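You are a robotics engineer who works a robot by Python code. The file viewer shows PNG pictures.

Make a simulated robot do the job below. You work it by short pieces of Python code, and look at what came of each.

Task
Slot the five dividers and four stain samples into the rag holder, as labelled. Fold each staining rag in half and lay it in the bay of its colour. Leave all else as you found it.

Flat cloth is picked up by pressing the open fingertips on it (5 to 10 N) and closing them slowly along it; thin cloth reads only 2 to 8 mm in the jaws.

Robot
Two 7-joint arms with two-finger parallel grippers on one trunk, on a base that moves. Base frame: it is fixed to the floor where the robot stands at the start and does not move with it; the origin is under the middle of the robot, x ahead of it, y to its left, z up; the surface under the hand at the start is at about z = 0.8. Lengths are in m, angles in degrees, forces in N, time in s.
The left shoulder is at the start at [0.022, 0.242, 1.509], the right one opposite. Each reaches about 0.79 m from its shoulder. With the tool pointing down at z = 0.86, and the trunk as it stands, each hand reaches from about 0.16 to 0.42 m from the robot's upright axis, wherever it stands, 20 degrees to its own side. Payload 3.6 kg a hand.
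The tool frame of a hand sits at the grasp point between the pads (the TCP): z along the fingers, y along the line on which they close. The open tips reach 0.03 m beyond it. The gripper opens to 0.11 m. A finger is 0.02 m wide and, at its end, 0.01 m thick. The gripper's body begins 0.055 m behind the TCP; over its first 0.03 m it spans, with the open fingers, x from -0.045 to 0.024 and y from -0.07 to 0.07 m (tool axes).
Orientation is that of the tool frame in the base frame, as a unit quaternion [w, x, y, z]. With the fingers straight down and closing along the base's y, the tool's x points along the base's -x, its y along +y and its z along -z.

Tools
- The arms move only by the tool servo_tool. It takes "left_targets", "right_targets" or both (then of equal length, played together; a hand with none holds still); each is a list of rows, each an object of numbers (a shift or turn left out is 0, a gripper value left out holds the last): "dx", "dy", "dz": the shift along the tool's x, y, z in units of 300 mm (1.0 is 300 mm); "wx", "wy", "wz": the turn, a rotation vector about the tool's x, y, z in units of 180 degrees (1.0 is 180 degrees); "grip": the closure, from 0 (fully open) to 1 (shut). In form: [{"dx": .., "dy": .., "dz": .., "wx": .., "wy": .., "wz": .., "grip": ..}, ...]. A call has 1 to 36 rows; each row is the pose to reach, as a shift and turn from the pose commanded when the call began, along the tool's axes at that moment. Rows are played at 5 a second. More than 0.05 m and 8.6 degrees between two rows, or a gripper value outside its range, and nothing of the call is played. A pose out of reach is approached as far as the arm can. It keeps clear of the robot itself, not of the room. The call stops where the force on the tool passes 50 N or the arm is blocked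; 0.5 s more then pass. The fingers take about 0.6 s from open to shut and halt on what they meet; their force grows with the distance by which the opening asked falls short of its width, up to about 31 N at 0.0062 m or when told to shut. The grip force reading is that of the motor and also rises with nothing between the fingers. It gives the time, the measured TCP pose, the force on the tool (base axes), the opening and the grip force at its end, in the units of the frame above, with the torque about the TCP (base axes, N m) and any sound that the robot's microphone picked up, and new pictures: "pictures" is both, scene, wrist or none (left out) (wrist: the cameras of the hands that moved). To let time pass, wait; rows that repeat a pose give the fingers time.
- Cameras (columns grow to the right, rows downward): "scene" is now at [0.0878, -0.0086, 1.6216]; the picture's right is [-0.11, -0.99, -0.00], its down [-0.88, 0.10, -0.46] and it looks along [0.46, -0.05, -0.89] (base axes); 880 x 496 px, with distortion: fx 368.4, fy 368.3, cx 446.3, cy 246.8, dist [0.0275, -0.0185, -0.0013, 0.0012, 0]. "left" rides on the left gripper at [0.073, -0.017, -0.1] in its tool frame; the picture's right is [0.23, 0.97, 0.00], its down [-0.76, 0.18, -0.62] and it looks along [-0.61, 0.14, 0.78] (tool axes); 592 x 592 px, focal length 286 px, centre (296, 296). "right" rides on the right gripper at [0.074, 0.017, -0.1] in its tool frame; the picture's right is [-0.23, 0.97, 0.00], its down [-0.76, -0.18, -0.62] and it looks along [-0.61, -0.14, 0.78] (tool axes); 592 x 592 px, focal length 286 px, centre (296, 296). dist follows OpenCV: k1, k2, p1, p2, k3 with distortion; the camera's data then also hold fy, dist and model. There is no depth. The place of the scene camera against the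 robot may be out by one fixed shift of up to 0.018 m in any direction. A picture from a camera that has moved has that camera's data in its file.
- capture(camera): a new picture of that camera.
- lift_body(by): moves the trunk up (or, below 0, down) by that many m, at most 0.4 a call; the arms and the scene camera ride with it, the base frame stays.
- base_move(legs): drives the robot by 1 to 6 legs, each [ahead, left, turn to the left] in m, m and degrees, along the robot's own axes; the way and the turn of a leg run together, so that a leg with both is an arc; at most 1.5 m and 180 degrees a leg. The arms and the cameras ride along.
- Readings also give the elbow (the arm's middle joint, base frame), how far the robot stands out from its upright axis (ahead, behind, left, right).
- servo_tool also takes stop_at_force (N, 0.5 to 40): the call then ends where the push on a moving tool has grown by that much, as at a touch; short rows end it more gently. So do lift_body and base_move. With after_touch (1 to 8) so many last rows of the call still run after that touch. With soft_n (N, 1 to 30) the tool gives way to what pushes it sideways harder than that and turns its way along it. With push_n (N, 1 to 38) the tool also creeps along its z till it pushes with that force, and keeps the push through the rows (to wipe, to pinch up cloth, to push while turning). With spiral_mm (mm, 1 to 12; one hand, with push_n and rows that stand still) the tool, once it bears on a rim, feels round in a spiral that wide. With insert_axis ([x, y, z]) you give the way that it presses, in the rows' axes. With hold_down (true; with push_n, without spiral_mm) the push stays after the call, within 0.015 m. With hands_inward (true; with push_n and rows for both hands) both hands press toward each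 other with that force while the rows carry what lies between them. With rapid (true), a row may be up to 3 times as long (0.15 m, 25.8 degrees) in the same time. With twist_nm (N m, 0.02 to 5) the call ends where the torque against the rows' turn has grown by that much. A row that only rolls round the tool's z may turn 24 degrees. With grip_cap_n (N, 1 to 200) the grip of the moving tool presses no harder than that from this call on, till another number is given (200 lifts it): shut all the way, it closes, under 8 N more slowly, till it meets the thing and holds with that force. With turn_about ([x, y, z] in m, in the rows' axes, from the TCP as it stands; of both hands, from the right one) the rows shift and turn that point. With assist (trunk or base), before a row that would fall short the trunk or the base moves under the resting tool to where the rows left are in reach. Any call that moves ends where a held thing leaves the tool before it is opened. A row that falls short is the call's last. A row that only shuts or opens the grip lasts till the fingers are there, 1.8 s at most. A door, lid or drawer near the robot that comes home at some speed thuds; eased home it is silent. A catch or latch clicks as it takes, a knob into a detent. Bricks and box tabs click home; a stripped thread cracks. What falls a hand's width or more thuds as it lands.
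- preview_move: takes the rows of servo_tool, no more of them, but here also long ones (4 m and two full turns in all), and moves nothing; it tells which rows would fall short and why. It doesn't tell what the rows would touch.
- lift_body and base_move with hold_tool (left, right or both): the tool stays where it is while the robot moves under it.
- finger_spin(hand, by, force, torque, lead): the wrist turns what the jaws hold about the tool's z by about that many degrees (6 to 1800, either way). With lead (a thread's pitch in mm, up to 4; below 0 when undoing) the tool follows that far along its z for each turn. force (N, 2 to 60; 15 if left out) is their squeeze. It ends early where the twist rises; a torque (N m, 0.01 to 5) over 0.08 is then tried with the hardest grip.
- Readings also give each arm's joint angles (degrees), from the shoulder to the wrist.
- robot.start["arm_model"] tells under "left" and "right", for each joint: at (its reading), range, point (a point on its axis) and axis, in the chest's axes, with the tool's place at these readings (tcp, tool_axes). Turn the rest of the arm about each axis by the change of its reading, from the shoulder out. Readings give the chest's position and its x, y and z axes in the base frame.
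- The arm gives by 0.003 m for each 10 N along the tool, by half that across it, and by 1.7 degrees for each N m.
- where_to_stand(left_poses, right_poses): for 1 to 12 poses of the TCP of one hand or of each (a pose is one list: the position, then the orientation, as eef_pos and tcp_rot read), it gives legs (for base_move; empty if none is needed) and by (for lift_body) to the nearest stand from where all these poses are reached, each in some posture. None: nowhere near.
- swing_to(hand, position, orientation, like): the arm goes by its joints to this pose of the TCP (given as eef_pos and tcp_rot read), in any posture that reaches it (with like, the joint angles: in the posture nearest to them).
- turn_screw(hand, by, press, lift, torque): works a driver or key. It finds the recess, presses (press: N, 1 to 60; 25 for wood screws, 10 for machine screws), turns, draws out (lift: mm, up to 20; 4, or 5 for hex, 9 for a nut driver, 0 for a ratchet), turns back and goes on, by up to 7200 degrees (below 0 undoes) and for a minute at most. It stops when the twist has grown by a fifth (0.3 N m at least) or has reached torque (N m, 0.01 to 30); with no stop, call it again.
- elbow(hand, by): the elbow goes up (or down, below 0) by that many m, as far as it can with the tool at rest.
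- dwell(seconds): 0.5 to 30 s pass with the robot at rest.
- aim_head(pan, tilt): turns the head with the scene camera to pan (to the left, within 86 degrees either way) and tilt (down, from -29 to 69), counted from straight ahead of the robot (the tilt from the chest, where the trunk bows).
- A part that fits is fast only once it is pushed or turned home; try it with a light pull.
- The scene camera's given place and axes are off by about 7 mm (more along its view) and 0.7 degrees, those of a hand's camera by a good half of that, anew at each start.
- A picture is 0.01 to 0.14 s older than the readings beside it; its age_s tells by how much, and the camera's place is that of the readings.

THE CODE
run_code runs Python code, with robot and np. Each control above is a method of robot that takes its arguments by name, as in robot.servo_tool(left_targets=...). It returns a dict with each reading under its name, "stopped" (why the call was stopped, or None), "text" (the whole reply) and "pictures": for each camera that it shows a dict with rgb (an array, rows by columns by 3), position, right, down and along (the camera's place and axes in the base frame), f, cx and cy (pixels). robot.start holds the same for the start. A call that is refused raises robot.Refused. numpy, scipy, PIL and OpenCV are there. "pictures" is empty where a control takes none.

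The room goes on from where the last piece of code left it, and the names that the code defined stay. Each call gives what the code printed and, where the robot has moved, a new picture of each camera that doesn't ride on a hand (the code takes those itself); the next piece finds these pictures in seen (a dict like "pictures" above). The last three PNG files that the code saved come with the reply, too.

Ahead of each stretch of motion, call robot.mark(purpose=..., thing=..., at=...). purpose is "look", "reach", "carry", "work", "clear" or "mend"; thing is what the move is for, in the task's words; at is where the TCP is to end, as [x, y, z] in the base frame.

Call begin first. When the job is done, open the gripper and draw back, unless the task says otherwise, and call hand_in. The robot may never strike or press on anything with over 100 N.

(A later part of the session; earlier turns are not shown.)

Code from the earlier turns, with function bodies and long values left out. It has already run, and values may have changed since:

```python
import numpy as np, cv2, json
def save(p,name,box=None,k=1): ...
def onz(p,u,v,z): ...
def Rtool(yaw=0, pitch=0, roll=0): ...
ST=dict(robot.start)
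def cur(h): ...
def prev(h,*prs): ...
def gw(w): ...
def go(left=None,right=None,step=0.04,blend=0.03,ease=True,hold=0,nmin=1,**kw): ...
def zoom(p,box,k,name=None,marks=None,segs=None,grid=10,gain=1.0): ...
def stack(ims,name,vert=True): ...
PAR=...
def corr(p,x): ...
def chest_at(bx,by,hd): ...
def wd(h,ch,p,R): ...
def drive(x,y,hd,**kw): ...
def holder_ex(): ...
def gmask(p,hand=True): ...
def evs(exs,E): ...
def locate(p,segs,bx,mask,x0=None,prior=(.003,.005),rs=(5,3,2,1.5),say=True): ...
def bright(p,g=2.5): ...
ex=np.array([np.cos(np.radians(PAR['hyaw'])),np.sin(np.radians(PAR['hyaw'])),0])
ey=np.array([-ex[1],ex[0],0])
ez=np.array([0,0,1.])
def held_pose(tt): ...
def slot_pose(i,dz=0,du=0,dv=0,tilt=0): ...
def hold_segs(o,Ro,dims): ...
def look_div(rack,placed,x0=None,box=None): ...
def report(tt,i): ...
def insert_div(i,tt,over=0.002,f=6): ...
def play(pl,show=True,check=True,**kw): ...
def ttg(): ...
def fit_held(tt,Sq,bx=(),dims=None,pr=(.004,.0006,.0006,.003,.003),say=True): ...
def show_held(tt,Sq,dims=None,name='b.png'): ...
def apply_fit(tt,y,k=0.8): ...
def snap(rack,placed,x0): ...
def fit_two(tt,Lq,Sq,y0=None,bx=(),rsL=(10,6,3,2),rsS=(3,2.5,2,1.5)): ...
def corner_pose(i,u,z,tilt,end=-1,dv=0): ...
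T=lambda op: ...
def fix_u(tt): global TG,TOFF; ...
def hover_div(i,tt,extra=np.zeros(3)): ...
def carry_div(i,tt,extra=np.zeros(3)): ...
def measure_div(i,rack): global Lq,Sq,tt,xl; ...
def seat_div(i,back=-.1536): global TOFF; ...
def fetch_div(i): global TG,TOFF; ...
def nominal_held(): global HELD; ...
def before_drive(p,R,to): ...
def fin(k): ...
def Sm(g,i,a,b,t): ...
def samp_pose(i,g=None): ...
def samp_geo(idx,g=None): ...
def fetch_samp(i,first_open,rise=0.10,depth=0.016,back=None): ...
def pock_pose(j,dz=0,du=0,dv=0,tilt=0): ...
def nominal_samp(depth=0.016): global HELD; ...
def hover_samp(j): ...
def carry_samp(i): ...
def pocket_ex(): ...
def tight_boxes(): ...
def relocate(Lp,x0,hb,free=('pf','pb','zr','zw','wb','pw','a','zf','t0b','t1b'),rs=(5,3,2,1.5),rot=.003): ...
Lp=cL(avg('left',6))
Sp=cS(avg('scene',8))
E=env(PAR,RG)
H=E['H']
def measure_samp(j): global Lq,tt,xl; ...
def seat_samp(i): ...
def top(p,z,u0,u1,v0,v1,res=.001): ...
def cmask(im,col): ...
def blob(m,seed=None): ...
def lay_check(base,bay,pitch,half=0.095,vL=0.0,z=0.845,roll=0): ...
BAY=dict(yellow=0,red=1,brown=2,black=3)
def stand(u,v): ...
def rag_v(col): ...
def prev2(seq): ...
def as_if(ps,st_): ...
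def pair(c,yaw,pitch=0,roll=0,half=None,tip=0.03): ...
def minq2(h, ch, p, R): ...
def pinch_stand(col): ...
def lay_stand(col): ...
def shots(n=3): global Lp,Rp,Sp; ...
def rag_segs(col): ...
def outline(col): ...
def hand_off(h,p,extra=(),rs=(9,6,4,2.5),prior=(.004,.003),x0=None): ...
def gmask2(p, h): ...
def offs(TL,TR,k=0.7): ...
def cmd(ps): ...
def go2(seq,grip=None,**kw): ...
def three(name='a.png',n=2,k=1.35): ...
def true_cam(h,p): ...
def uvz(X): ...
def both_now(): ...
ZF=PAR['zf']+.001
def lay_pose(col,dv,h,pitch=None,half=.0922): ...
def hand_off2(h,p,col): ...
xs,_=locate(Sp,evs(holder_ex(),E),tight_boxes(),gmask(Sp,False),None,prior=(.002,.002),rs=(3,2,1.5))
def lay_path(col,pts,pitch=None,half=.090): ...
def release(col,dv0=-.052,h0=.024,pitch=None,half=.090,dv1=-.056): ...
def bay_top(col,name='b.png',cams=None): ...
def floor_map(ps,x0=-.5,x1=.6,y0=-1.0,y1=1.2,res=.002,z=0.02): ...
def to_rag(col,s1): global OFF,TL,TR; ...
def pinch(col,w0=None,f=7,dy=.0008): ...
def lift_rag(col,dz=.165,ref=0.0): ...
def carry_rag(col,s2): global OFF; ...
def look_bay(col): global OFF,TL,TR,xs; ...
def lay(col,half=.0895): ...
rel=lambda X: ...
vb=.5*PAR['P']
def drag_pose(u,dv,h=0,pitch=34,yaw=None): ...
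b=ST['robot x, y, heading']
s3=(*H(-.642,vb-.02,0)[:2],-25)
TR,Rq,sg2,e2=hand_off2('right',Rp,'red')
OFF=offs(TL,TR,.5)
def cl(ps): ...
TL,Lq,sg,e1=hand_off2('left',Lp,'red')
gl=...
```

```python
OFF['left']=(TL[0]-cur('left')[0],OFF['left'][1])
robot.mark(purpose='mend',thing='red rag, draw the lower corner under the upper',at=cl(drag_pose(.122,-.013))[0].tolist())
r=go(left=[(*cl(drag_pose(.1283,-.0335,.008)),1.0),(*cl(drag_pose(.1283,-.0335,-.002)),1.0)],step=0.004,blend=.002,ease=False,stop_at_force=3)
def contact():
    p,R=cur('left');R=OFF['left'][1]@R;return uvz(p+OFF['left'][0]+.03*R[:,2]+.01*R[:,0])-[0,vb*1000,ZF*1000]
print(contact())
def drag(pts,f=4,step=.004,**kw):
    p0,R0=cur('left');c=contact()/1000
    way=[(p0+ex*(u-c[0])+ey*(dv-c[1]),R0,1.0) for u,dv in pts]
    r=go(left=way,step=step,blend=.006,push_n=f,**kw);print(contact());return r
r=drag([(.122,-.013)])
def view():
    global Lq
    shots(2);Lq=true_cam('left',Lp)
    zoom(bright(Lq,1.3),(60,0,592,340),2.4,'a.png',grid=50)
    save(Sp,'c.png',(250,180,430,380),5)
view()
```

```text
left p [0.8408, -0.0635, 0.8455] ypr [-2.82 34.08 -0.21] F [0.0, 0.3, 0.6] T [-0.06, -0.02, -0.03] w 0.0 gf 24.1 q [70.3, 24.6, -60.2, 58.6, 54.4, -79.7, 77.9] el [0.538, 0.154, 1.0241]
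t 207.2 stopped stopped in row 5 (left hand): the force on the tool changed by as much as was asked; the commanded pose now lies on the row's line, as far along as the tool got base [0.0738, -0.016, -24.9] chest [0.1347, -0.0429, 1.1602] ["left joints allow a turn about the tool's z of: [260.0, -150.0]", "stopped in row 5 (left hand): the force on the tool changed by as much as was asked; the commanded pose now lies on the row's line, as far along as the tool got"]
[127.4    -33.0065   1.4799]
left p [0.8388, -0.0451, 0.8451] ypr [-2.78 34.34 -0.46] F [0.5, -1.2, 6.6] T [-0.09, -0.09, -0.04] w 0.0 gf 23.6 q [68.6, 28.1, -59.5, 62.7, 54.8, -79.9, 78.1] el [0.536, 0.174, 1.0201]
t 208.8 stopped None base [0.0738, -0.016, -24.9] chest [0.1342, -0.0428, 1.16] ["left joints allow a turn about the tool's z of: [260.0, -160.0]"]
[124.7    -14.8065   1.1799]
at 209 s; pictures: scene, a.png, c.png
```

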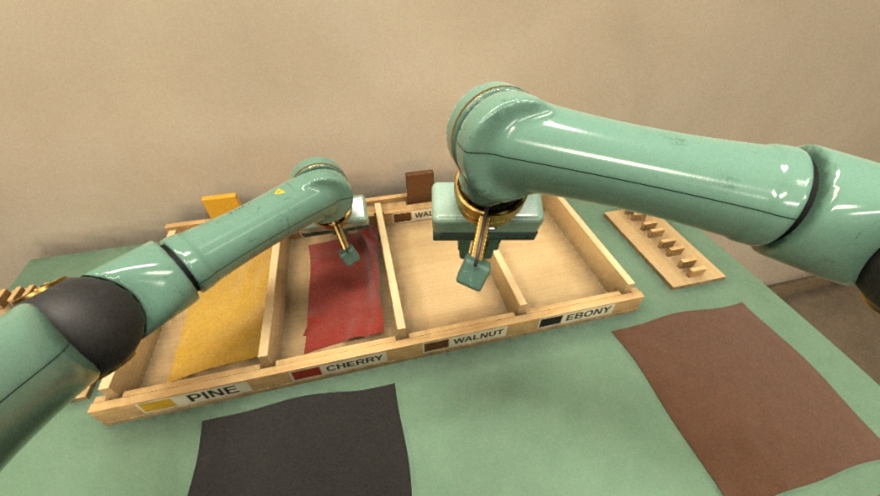

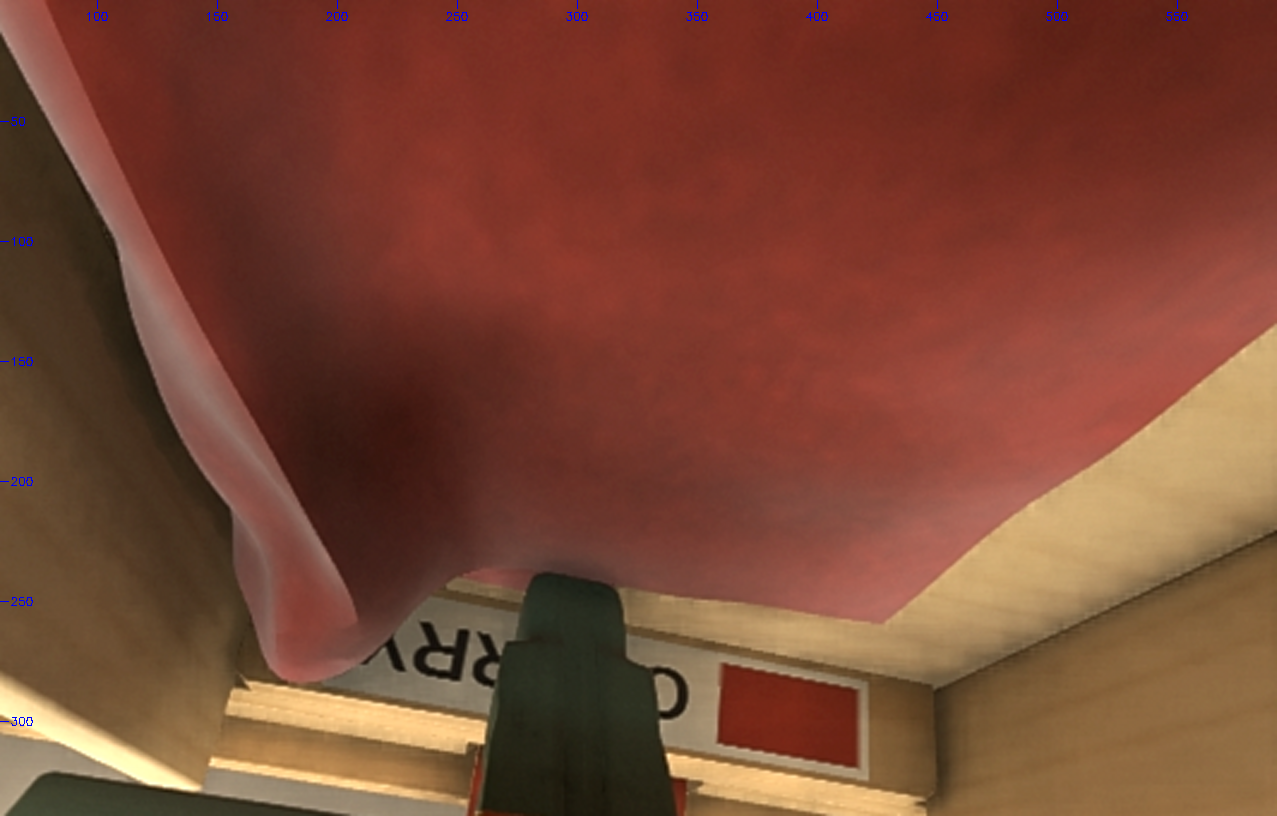

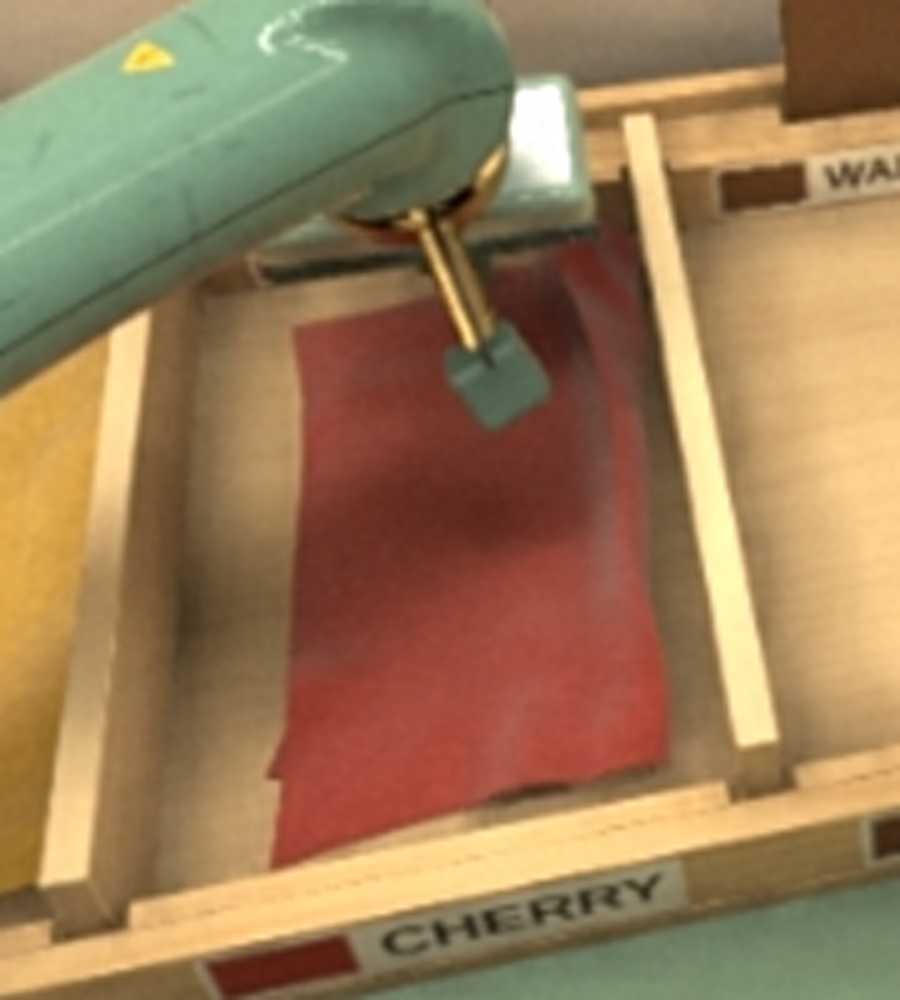

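```python
def bq(p,u,v,z=.002): return (uvz(onz(p,u,v,PAR['zt']+ZF+z))-[0,vb*1000,0])[:2]
TL,Lq,sg,e1=hand_off2('left',Lp,'red')
print('corner up',bq(Lq,428.5,259),'edge near finger',bq(Lq,322,245),'right edge',bq(Lq,255,240),'rail',bq(Lq,350,267,0),bq(Lq,445,287,0))
Sq=corr(Sp,xs)
xs,_=locate(Sp,evs(holder_ex(),E),tight_boxes(),gmask(Sp,False),None,prior=(.004,.003),rs=(6,4,3,2,1.5));Sq=corr(Sp,xs)
for n,(a,b_) in dict(upfar=(295,327),lownear=(268,776),upnear=(272,866),crease=(668,762)).items(): print(n,bq(Sq,250+a/5-.5,180+b_/5-.5))
bay_top('red',cams=(Sq,Lq,true_cam('right',Rp)))
zoom(bright(Lq,1.5),(220,200,360,290),9,'a.png',grid=10)
```

```text
n 102 mad 0.25 shift(base) [ 1.3 -4.9 -4.4] rot(base) [0.24 0.18 0.76]
left tool off [ 1.  -3.1 -4.7]
corner up [116.1     49.9935] edge near finger [124.7     -3.5065] right edge [134.2    -37.1065] rail [146.8     19.9935] [147.6     83.2935]
n 168 mad 0.16 shift(base) [-0.1  0.4 -0.6] rot(base) [0.02 0.02 0.  ]
upfar [117.4     50.5935]
lownear [-91.6     54.3935]
upnear [-124.1      52.2935]
crease [-115.9     -65.6065]
at 209 s; pictures: b.png, a.png
```

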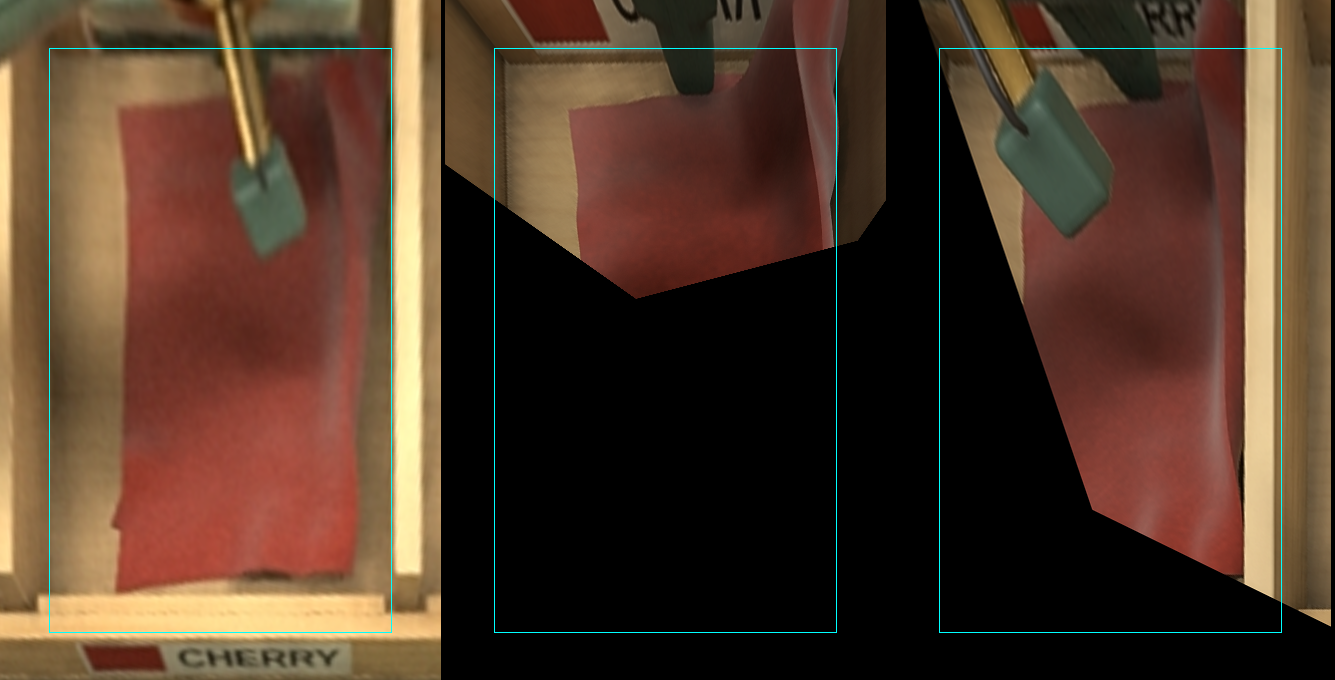

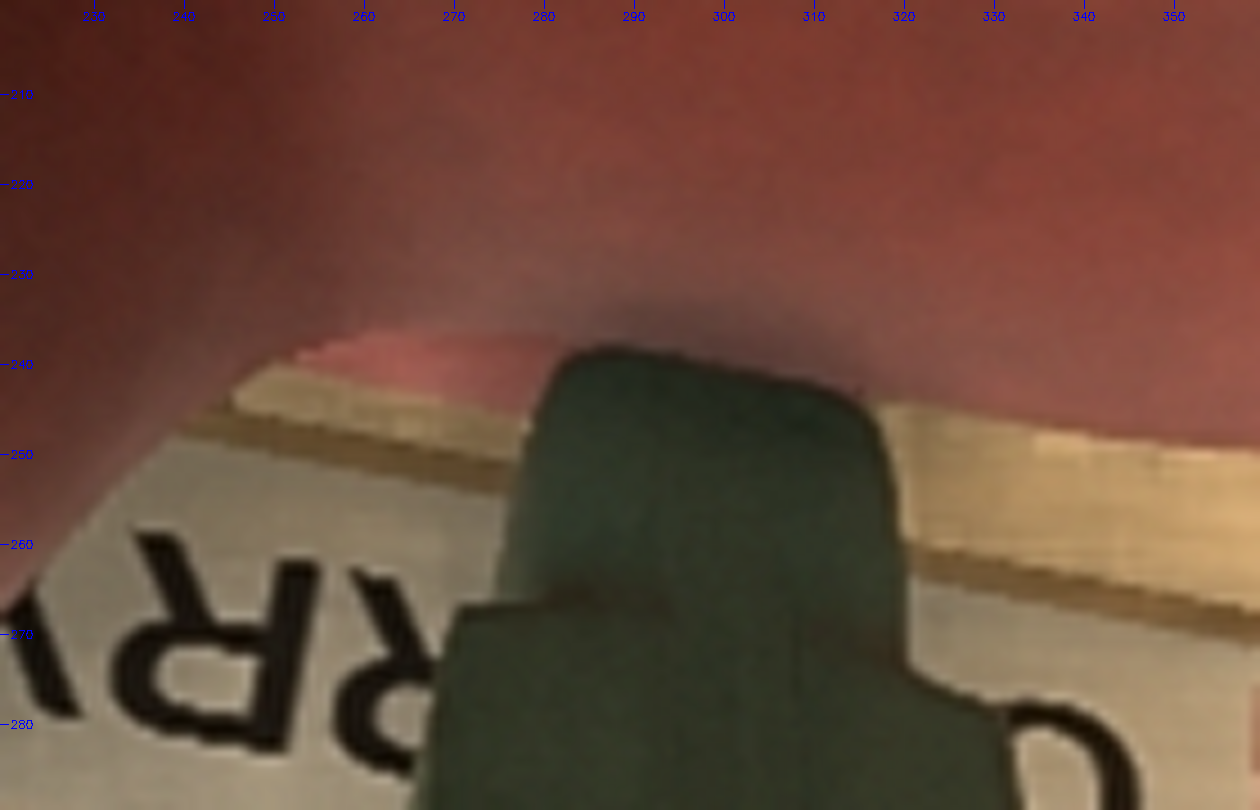

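```python
p0,R0=cur('left');c0=contact();print(c0)
robot.mark(purpose='mend',thing='red rag, take the lower corner alone',at=(p0+ex*.005).tolist())
r=go(left=[(p0+ez*.007-ex*.0005,R0,1.0),(p0+ez*.007+ex*.0035-ey*.001,R0,1.0)],step=.005,blend=.002,ease=False)
print(contact())
view()
zoom(bright(Lq,1.5),(220,190,360,290),9,'b.png',grid=10)
```

```text
[124.7    -14.8065   1.1799]
left p [0.8426, -0.044, 0.8491] ypr [-2.82 33.97 -0.22] F [-0.9, 0.8, -0.1] T [-0.03, 0.0, -0.02] w 0.0 gf 23.7 q [69.3, 27.7, -59.2, 61.7, 55.4, -80.4, 77.2] el [0.5379, 0.172, 1.023]
t 209.7 stopped None base [0.0737, -0.0159, -24.9] chest [0.1347, -0.0428, 1.1599] ["left joints allow a turn about the tool's z of: [260.0, -160.0]"]
[128.2    -13.4065   5.0799]
at 210 s; pictures: scene, a.png, c.png, b.png
```

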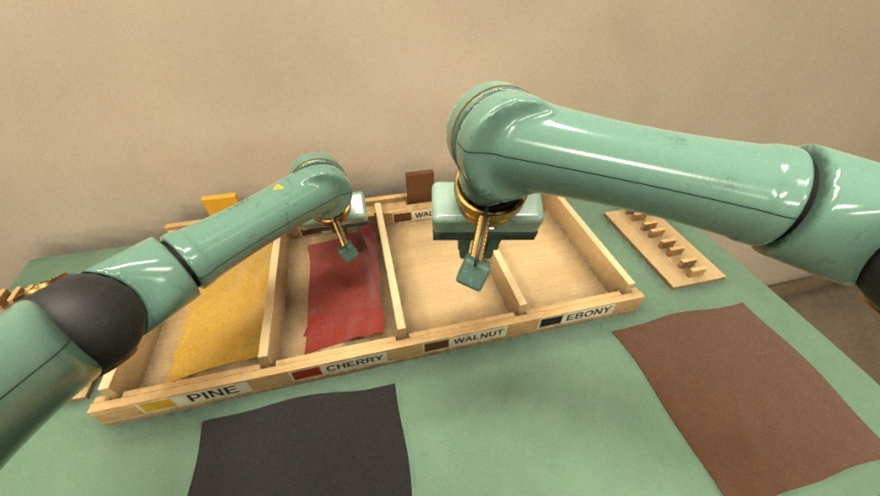

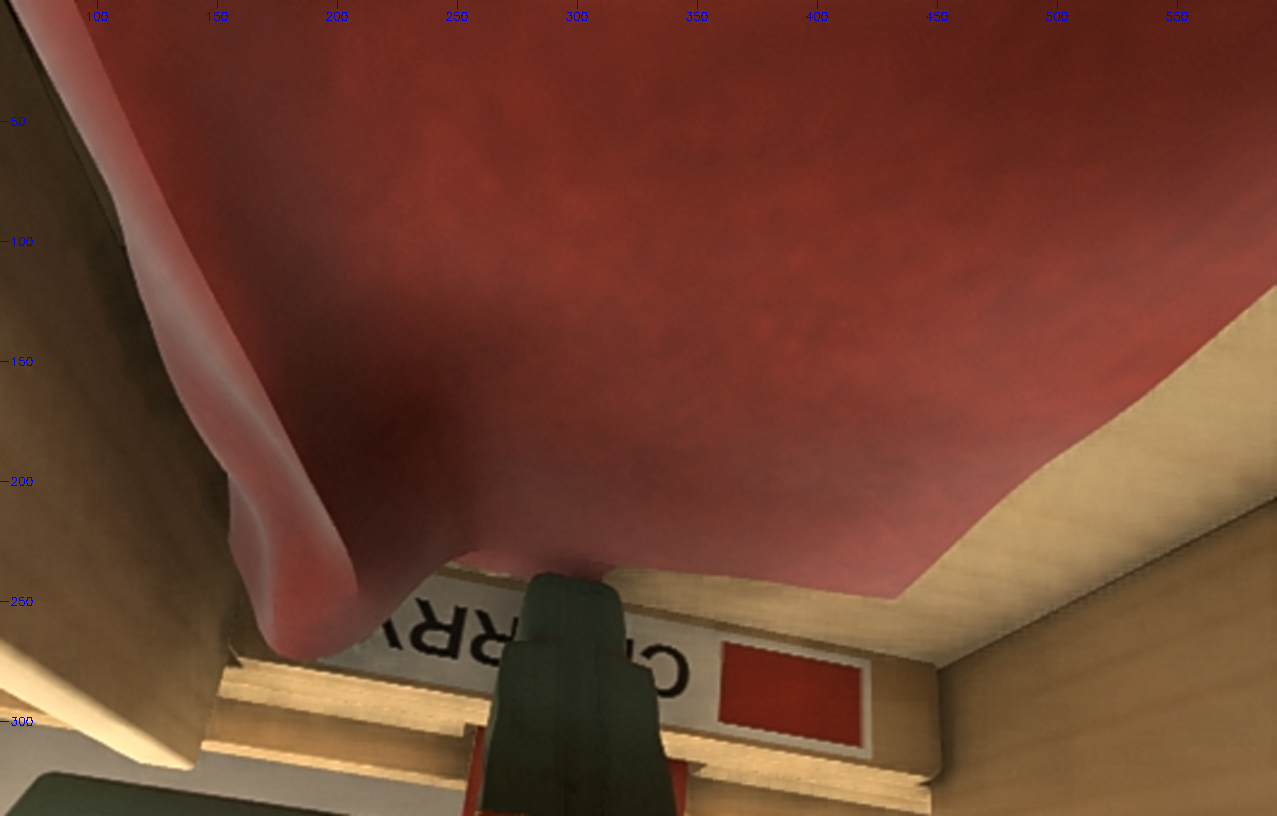

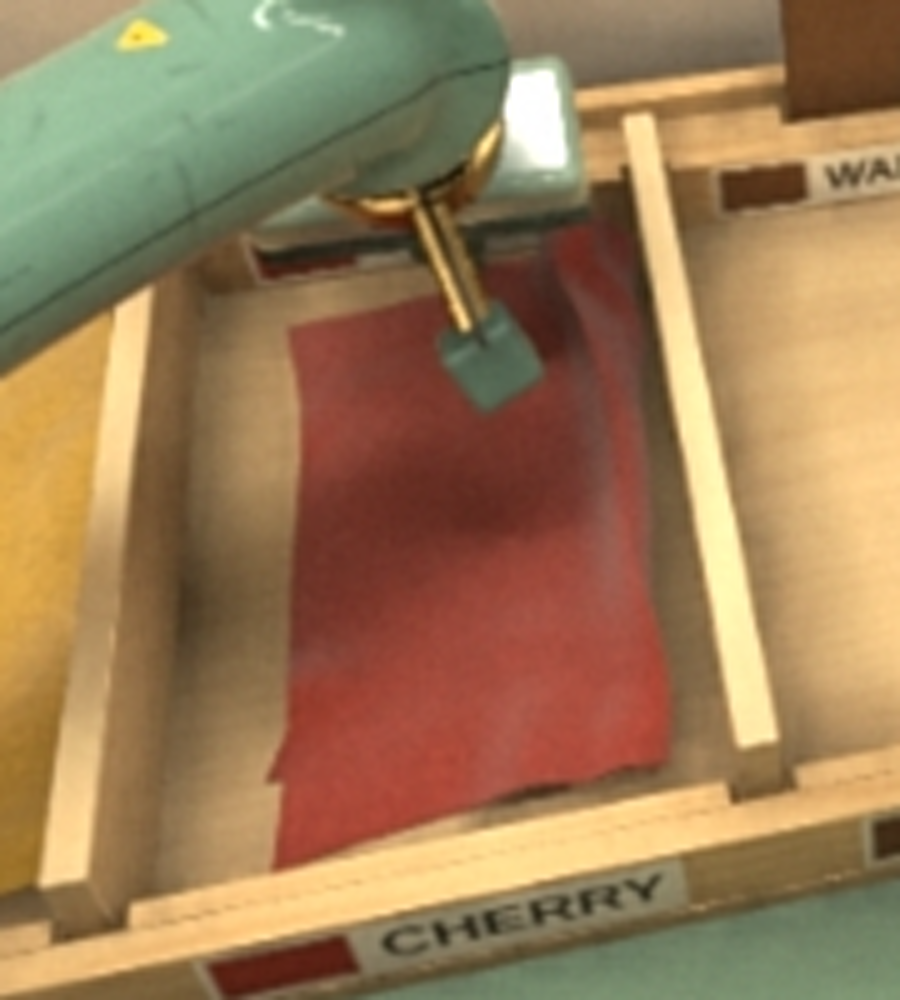

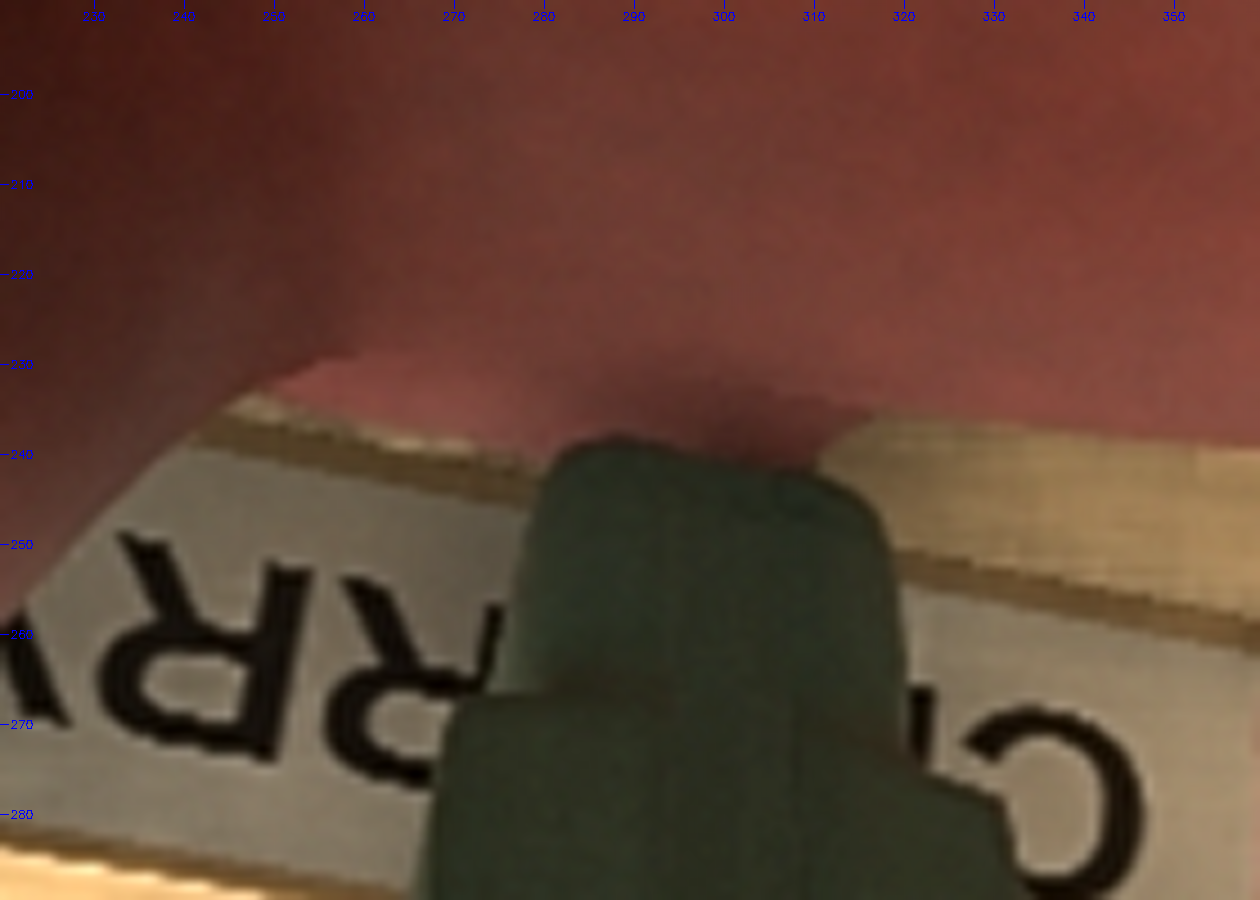

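```python
for n,q in dict(notch=(317,235.5),up260=(260,229),up275=(275,230.5),lowedge=(278,240),lowedge2=(250,234),lowside=(310,241),upcorner=(434.5,249.5),up350=(350,239)).items(): print(n,bq(Lq,*q,.002),bq(Lq,*q,.004))
print('rail',bq(Lq,260,238.5,0),bq(Lq,330,252.5,0),'tip',bq(Lq,298,239.5,.0051),bq(Lq,288,238,.0051))
print(contact())
```

```text
notch [125.2     -6.0065] [121.9     -6.6065]
up260 [130.1    -34.7065] [126.7    -34.6065]
up275 [128.6    -27.2065] [125.2    -27.2065]
lowedge [137.7    -24.5065] [134.1    -24.7065]
lowedge2 [137.3    -39.6065] [133.6    -39.4065]
lowside [132.      -8.0065] [128.5     -8.6065]
upcorner [115.7     52.6935] [112.6     50.4935]
up350 [122.1     10.4935] [118.9      9.3935]
rail [143.7    -34.2065] [143.8      6.3935] tip [127.5    -15.0065] [128.     -20.1065]
[128.2    -13.4065   5.0799]
at 210 s; pictures: none, as the robot has not moved
```

```python
p0,R0=cur('left')
robot.mark(purpose='mend',thing='red rag, draw the lower corner under the upper',at=(p0-ez*.004+ey*.06).tolist())
a=p0-ez*.0058+ey*.0005
pl=[(p0-ez*.003+ey*.0005,R0,1.0),(a,R0,1.0),(a,R0,1.0)]+[(a+ey*d-ex*d*.03,R0,1.0) for d in(.002,.005,.009,.012,.014)]
r=play({'left':pl});print(contact())
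view()
zoom(bright(Lq,1.5),(220,190,360,290),9,'b.png',grid=10)
```

```text
left p [0.8429, -0.0312, 0.8451] ypr [-2.96 34.2  -0.29] F [0.1, -0.5, 3.6] T [-0.08, -0.07, -0.05] w 0.0 gf 24.4 q [68.1, 29.7, -58.7, 63.4, 55.3, -79.5, 76.6] el [0.5359, 0.184, 1.0199]
t 211.8 stopped None base [0.0737, -0.016, -24.9] chest [0.1345, -0.0429, 1.16] ["left joints allow a turn about the tool's z of: [260.0, -160.0]"]
[128.1     -0.7065   1.0799]
at 212 s; pictures: scene, a.png, c.png, b.png
```

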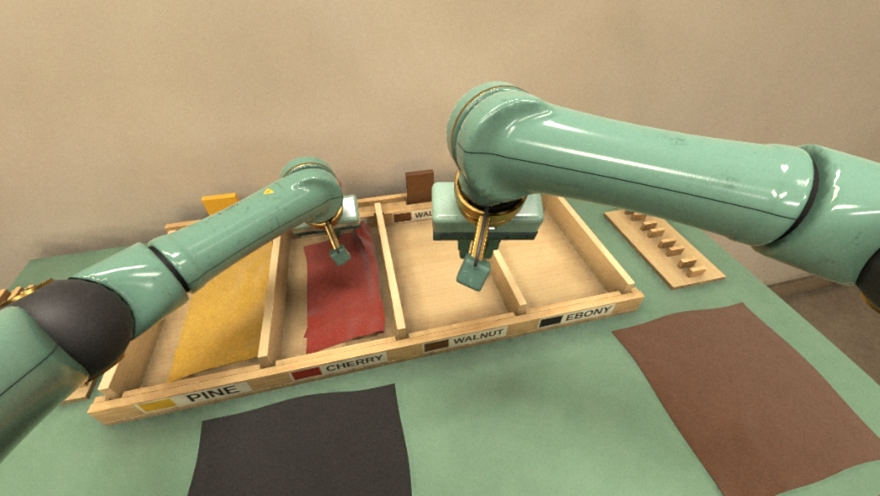

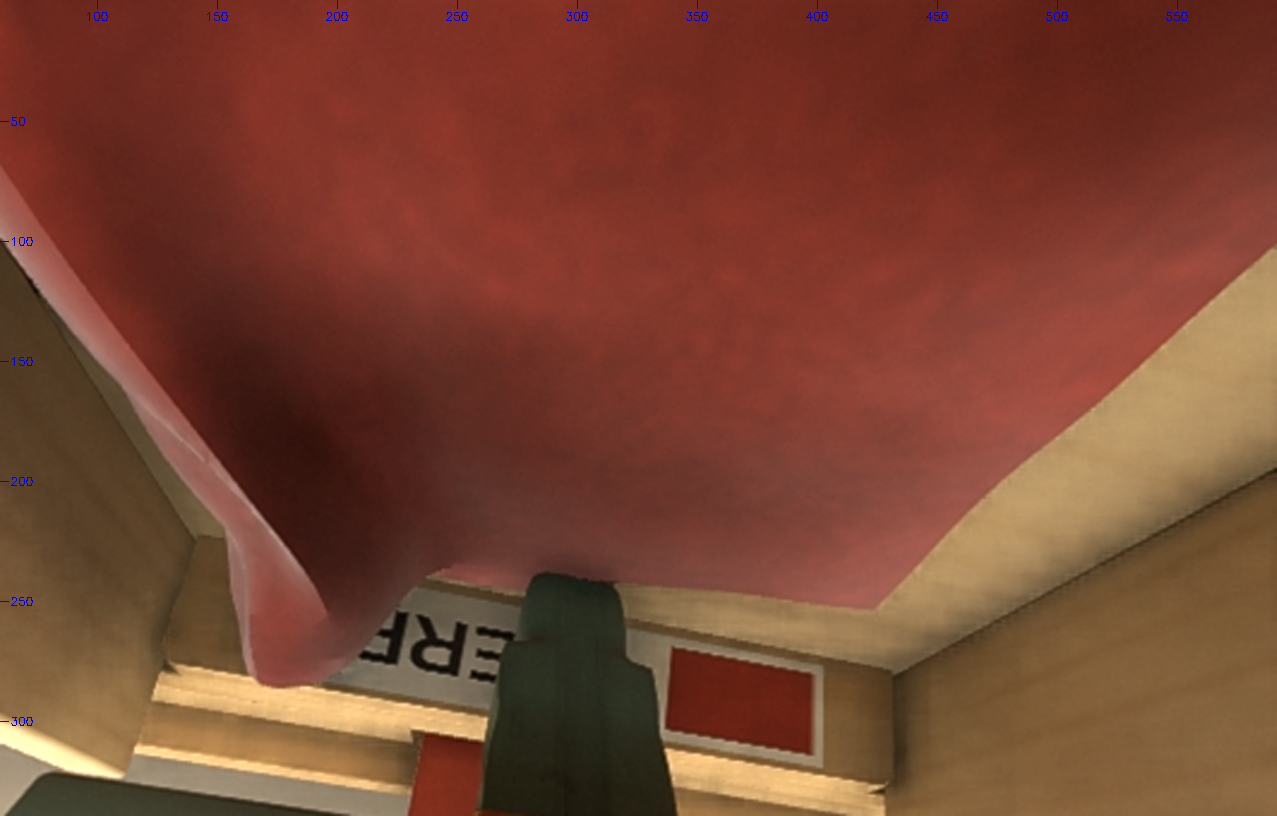

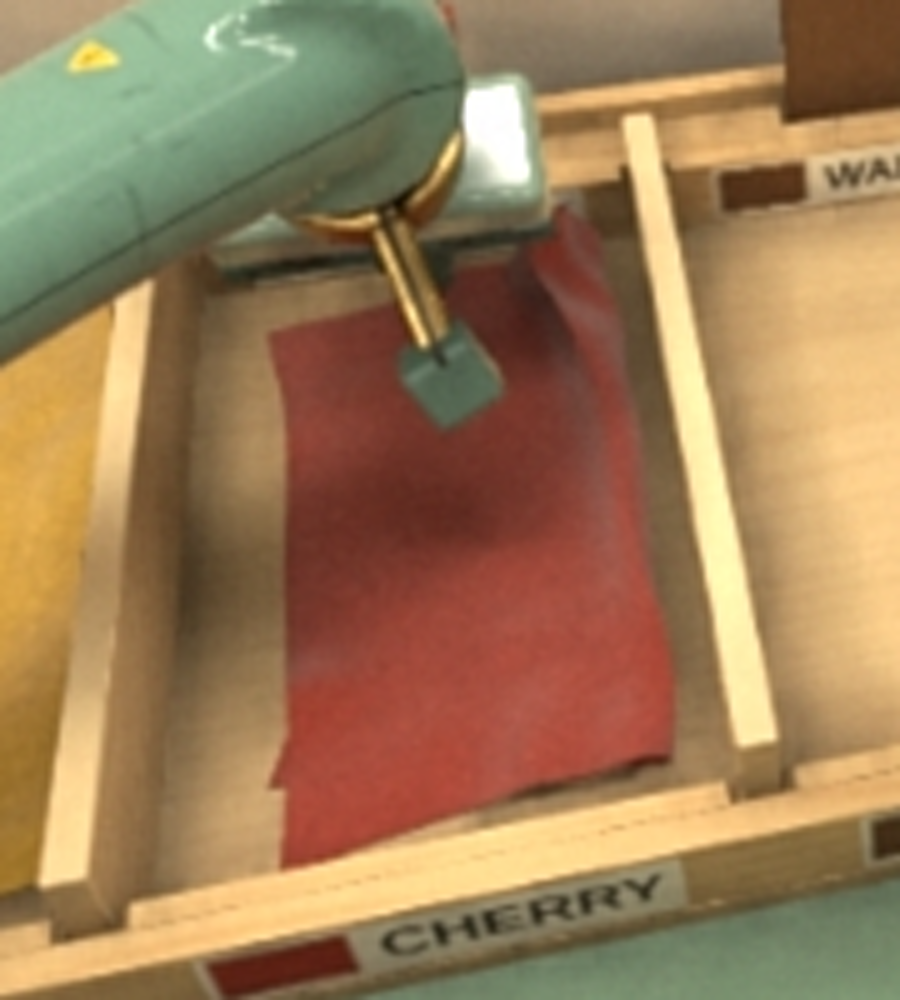

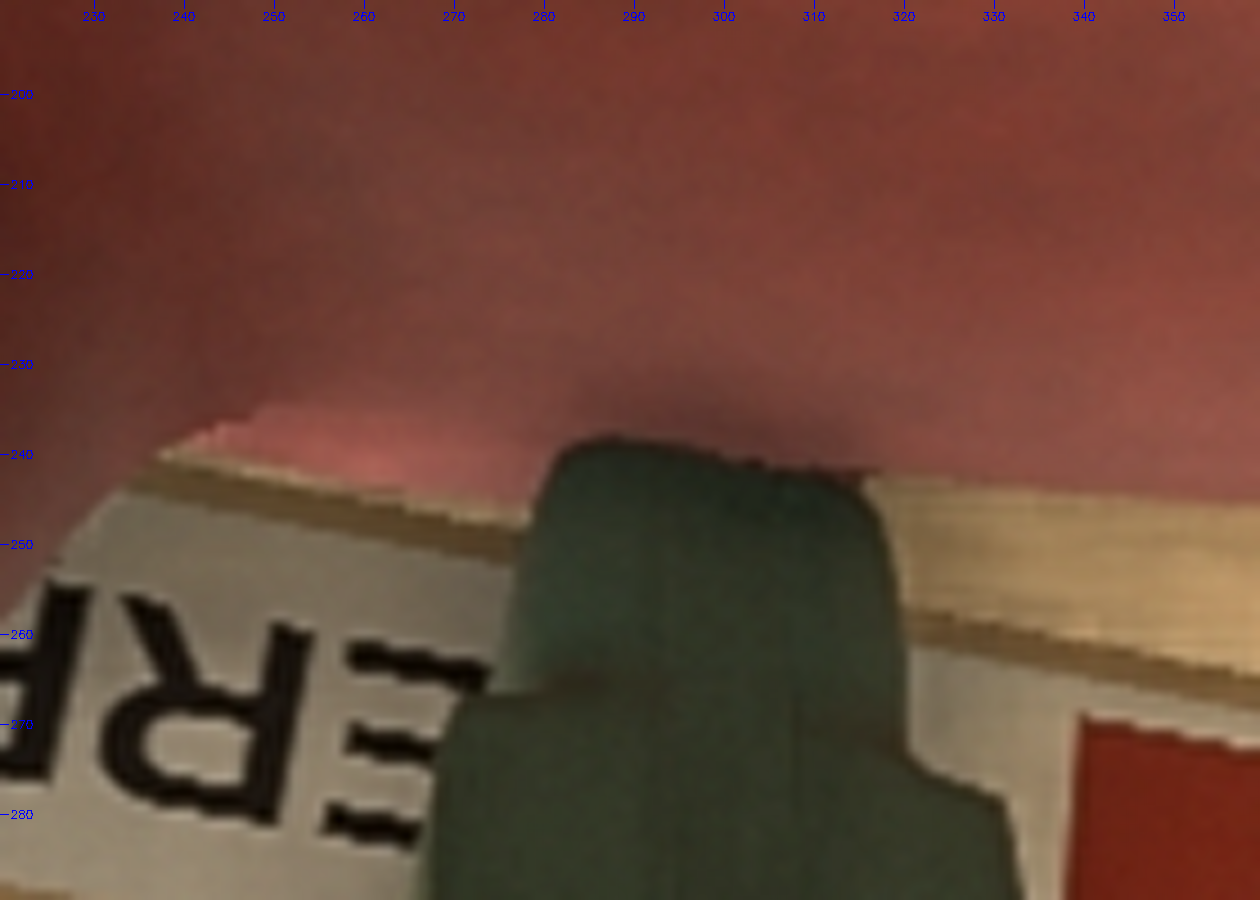

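```python
shots(4)
TL,Lq,sg,e1=hand_off2('left',Lp,'red');Sq=corr(Sp,xs);Rq=true_cam('right',Rp)
ims=[]
for p in (Sq,Lq,Rq):
    im,us_,vs_=top(p,PAR['zt']+ZF+.002,-.16,.16,vb-.10,vb+.10,.00035);im=np.ascontiguousarray(im)
    T=lambda u,vv:(int((vs_[0]-vv)/.00035),int((us_[0]-u)/.00035))
    for u in np.arange(-.14,.15,.02):
        for d in np.arange(-.08,.09,.02): cv2.circle(im,T(u,vb+d),3 if abs(u)<1e-6 or abs(d)<1e-6 else 1,(0,255,255),-1)
    ims.append(im)
stack(ims,'b.png',False)
def cpose(dv,h,uL=.105,uR=-.112,pitch=(32,23),dvR=None,roll=0):
    o={}
    for hnd,u,pt,d in(('left',uL,pitch[0],dv),('right',uR,pitch[1],dv if dvR is None else dvR)):
        R=Rtool(PAR['hyaw'],pt,roll);o[hnd]=(H(u,vb+d,ZF+h)-.01*R[:,0]-.03*R[:,2],R)
    return o
path=[(.03,.04),(.03,0),(.0,.1),(.05,.24),(.06,.225),(-.07,.11),(.03,.02),(.03,.12)]
for st in [tuple(ST['robot x, y, heading']),(0.0895,0.0201,-12),(0.078,0.02,-18),(0.078,0.05,-25)]:
    print(np.round(st,3),uvz([st[0],st[1],0])[:2]);print(prev2([as_if(cpose(*q),st) for q in path]))
```

```text
n 104 mad 0.33 shift(base) [-2.4 -4.2 -4.7] rot(base) [ 0.08 -0.31  0.09]
left tool off [-2.2 -3.9 -4. ]
[  0.074  -0.016 -24.9  ] [-647.9   73.6]
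right hand would fall short: row 1, 2, 3, 4, 5, 6, 7, 8 (row 1: joint 2 at its end (1 is at the shoulder); short by 0.032 m and 2.0 degrees; no clear posture reaches the last pose from here; it does with the base 0.071 m ahead and 0.071 to the left; it does with the tool turned by [14.0, -1.0, 6.0] degrees about the base axes; with assist the robot looks for a place from which the rows are in reach)
[  0.09   0.02 -12.  ] [-633.8  110.4]
every row is in reach
[  0.078   0.02  -18.   ] [-645.3  109.8]
every row is in reach
[  0.078   0.05  -25.   ] [-646.7  139.7]
every row is in reach
at 212 s; pictures: scene, b.png
```

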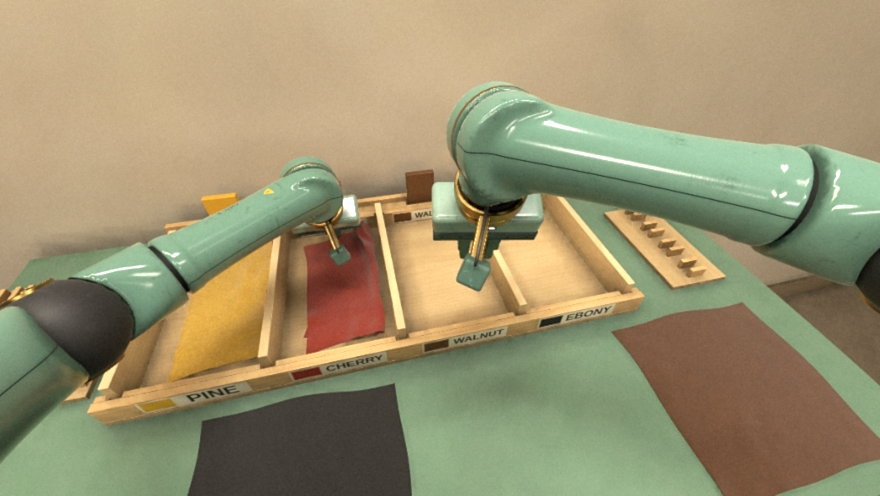

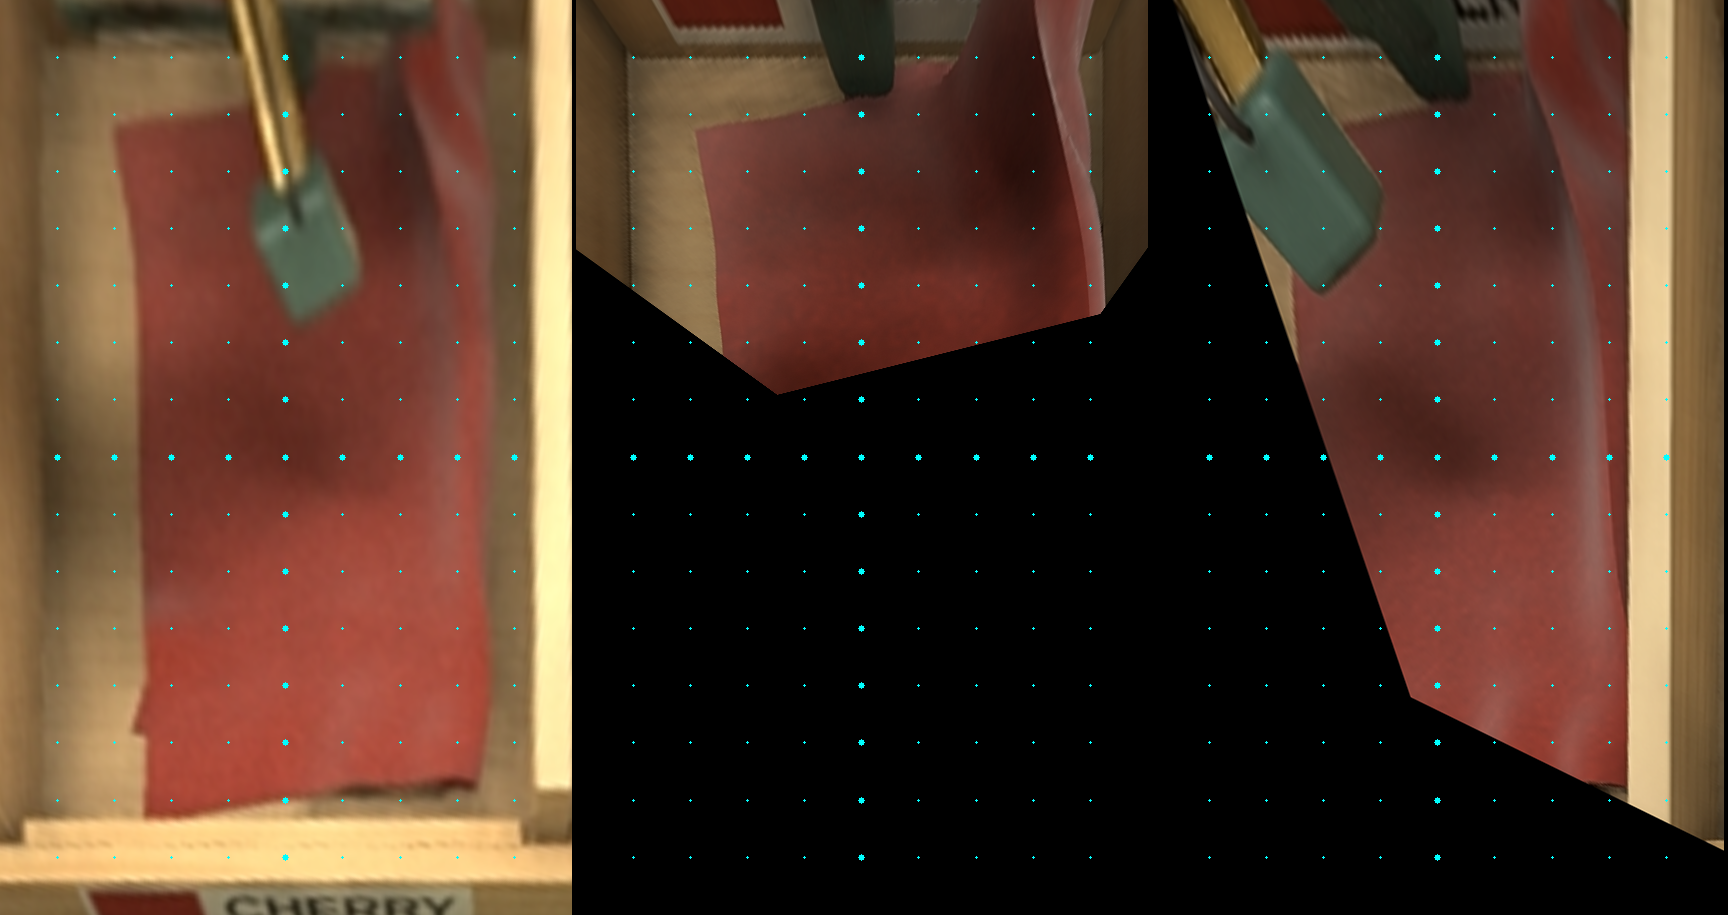

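```python
s4=(0.082,0.022,-17)
CW=.040
hv=cmd(cpose(.027,.035,dvR=.019,uR=-.114));hvR=cmd(cpose(.019,.085,uR=-.114))['right']
preR=before_drive(*hvR,s4)
print(prev2([as_if(cpose(*q),s4) for q in path]))
p0,R0=cur('left')
robot.mark(purpose='mend',thing='red rag, take it by its upper corners to fold anew',at=cmd(cpose(.027,0))['left'][0].tolist())
r=go(left=[(p0+ez*.018-ex*.002,R0,1.0),(*hv['left'],gw(CW))],right=[(*preR,gw(CW))],step=.02,blend=.012)
r=drive(*s4,hold_tool='left')
shots(4)
TL,Lq,sg,e1=hand_off2('left',Lp,'red');TR,Rq,sg2,e2=hand_off2('right',Rp,'red')
stack([zoom(Lq,(0,0,592,400),1.35,segs=list(sg),grid=50),zoom(Rq,(0,0,592,400),1.35,segs=list(sg),grid=50)],'a.png',False)
def grid_top(cams,name='b.png',z=.002,col='red'):
    ims=[];v=(1.5-BAY[col])*PAR['P']
    for p in cams:
        im,us_,vs_=top(p,PAR['zt']+ZF+z,-.16,.16,v-.10,v+.10,.00035);im=np.ascontiguousarray(im)
        T=lambda u,vv:(int((vs_[0]-vv)/.00035),int((us_[0]-u)/.00035))
        for u in np.arange(-.14,.15,.02):
            for d in np.arange(-.08,.09,.02): cv2.circle(im,T(u,v+d),3 if abs(u)<1e-6 or abs(d)<1e-6 else 1,(0,255,255),-1)
        ims.append(im)
    stack(ims,name,False)
grid_top((corr(Sp,xs),Lq,Rq))
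```

```text
every row is in reach
left p [0.8224, -0.0019, 0.8773] ypr [-2.5 31.8 -0. ] F [0.2, 0.0, -0.1] T [0.0, 0.01, -0.01] w 0.04 gf 0.0 q [67.0, 36.8, -55.7, 75.7, 63.1, -90.3, 80.9] el [0.5341, 0.223, 1.0272]
right p [0.5883, -0.1179, 0.9238] ypr [-10.87  23.06   0.11] F [-0.7, -0.4, 0.0] T [0.06, -0.08, 0.03] w 0.0398 gf 0.0 q [90.5, -6.0, -89.9, 80.2, 88.9, -99.2, 104.2] el [0.351, -0.342, 1.1068]
t 214.0 stopped None base [0.0737, -0.016, -24.9] chest [0.1352, -0.0427, 1.1601] ["left joints allow a turn about the tool's z of: [260.0, -150.0]", "right joints allow a turn about the tool's z of: [70.0, -270.0]"]
left p [0.8216, -0.0017, 0.8776] ypr [-2.14 31.8   0.01] F [0.1, 0.5, -0.1] T [-0.07, -0.01, -0.03] w 0.04 gf 0.1 q [73.4, 17.5, -60.2, 60.0, 58.6, -87.6, 77.8] el [0.522, 0.2131, 1.035]
right p [0.6051, -0.009, 0.9244] ypr [-2.92 23.09  0.01] F [0.1, -0.6, -0.2] T [0.08, 0.0, 0.04] w 0.0398 gf 0.1 q [90.5, -5.9, -89.9, 80.3, 88.8, -99.2, 104.2] el [0.401, -0.2649, 1.107]
t 215.9 stopped None base [0.0875, 0.0192, -16.9] chest [0.1457, 0.003, 1.1608] []
n 145 mad 0.33 shift(base) [-1.2 -4.  -3.6] rot(base) [ 0.25  0.12 -0.17]
left tool off [-1.3 -4.2 -3.7]
n 185 mad 0.18 shift(base) [-0.9  3.9  2. ] rot(base) [ 0.27 -0.    0.16]
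right tool off [-0.8  4.5  1.9]
at 216 s; pictures: scene, a.png, b.png
```

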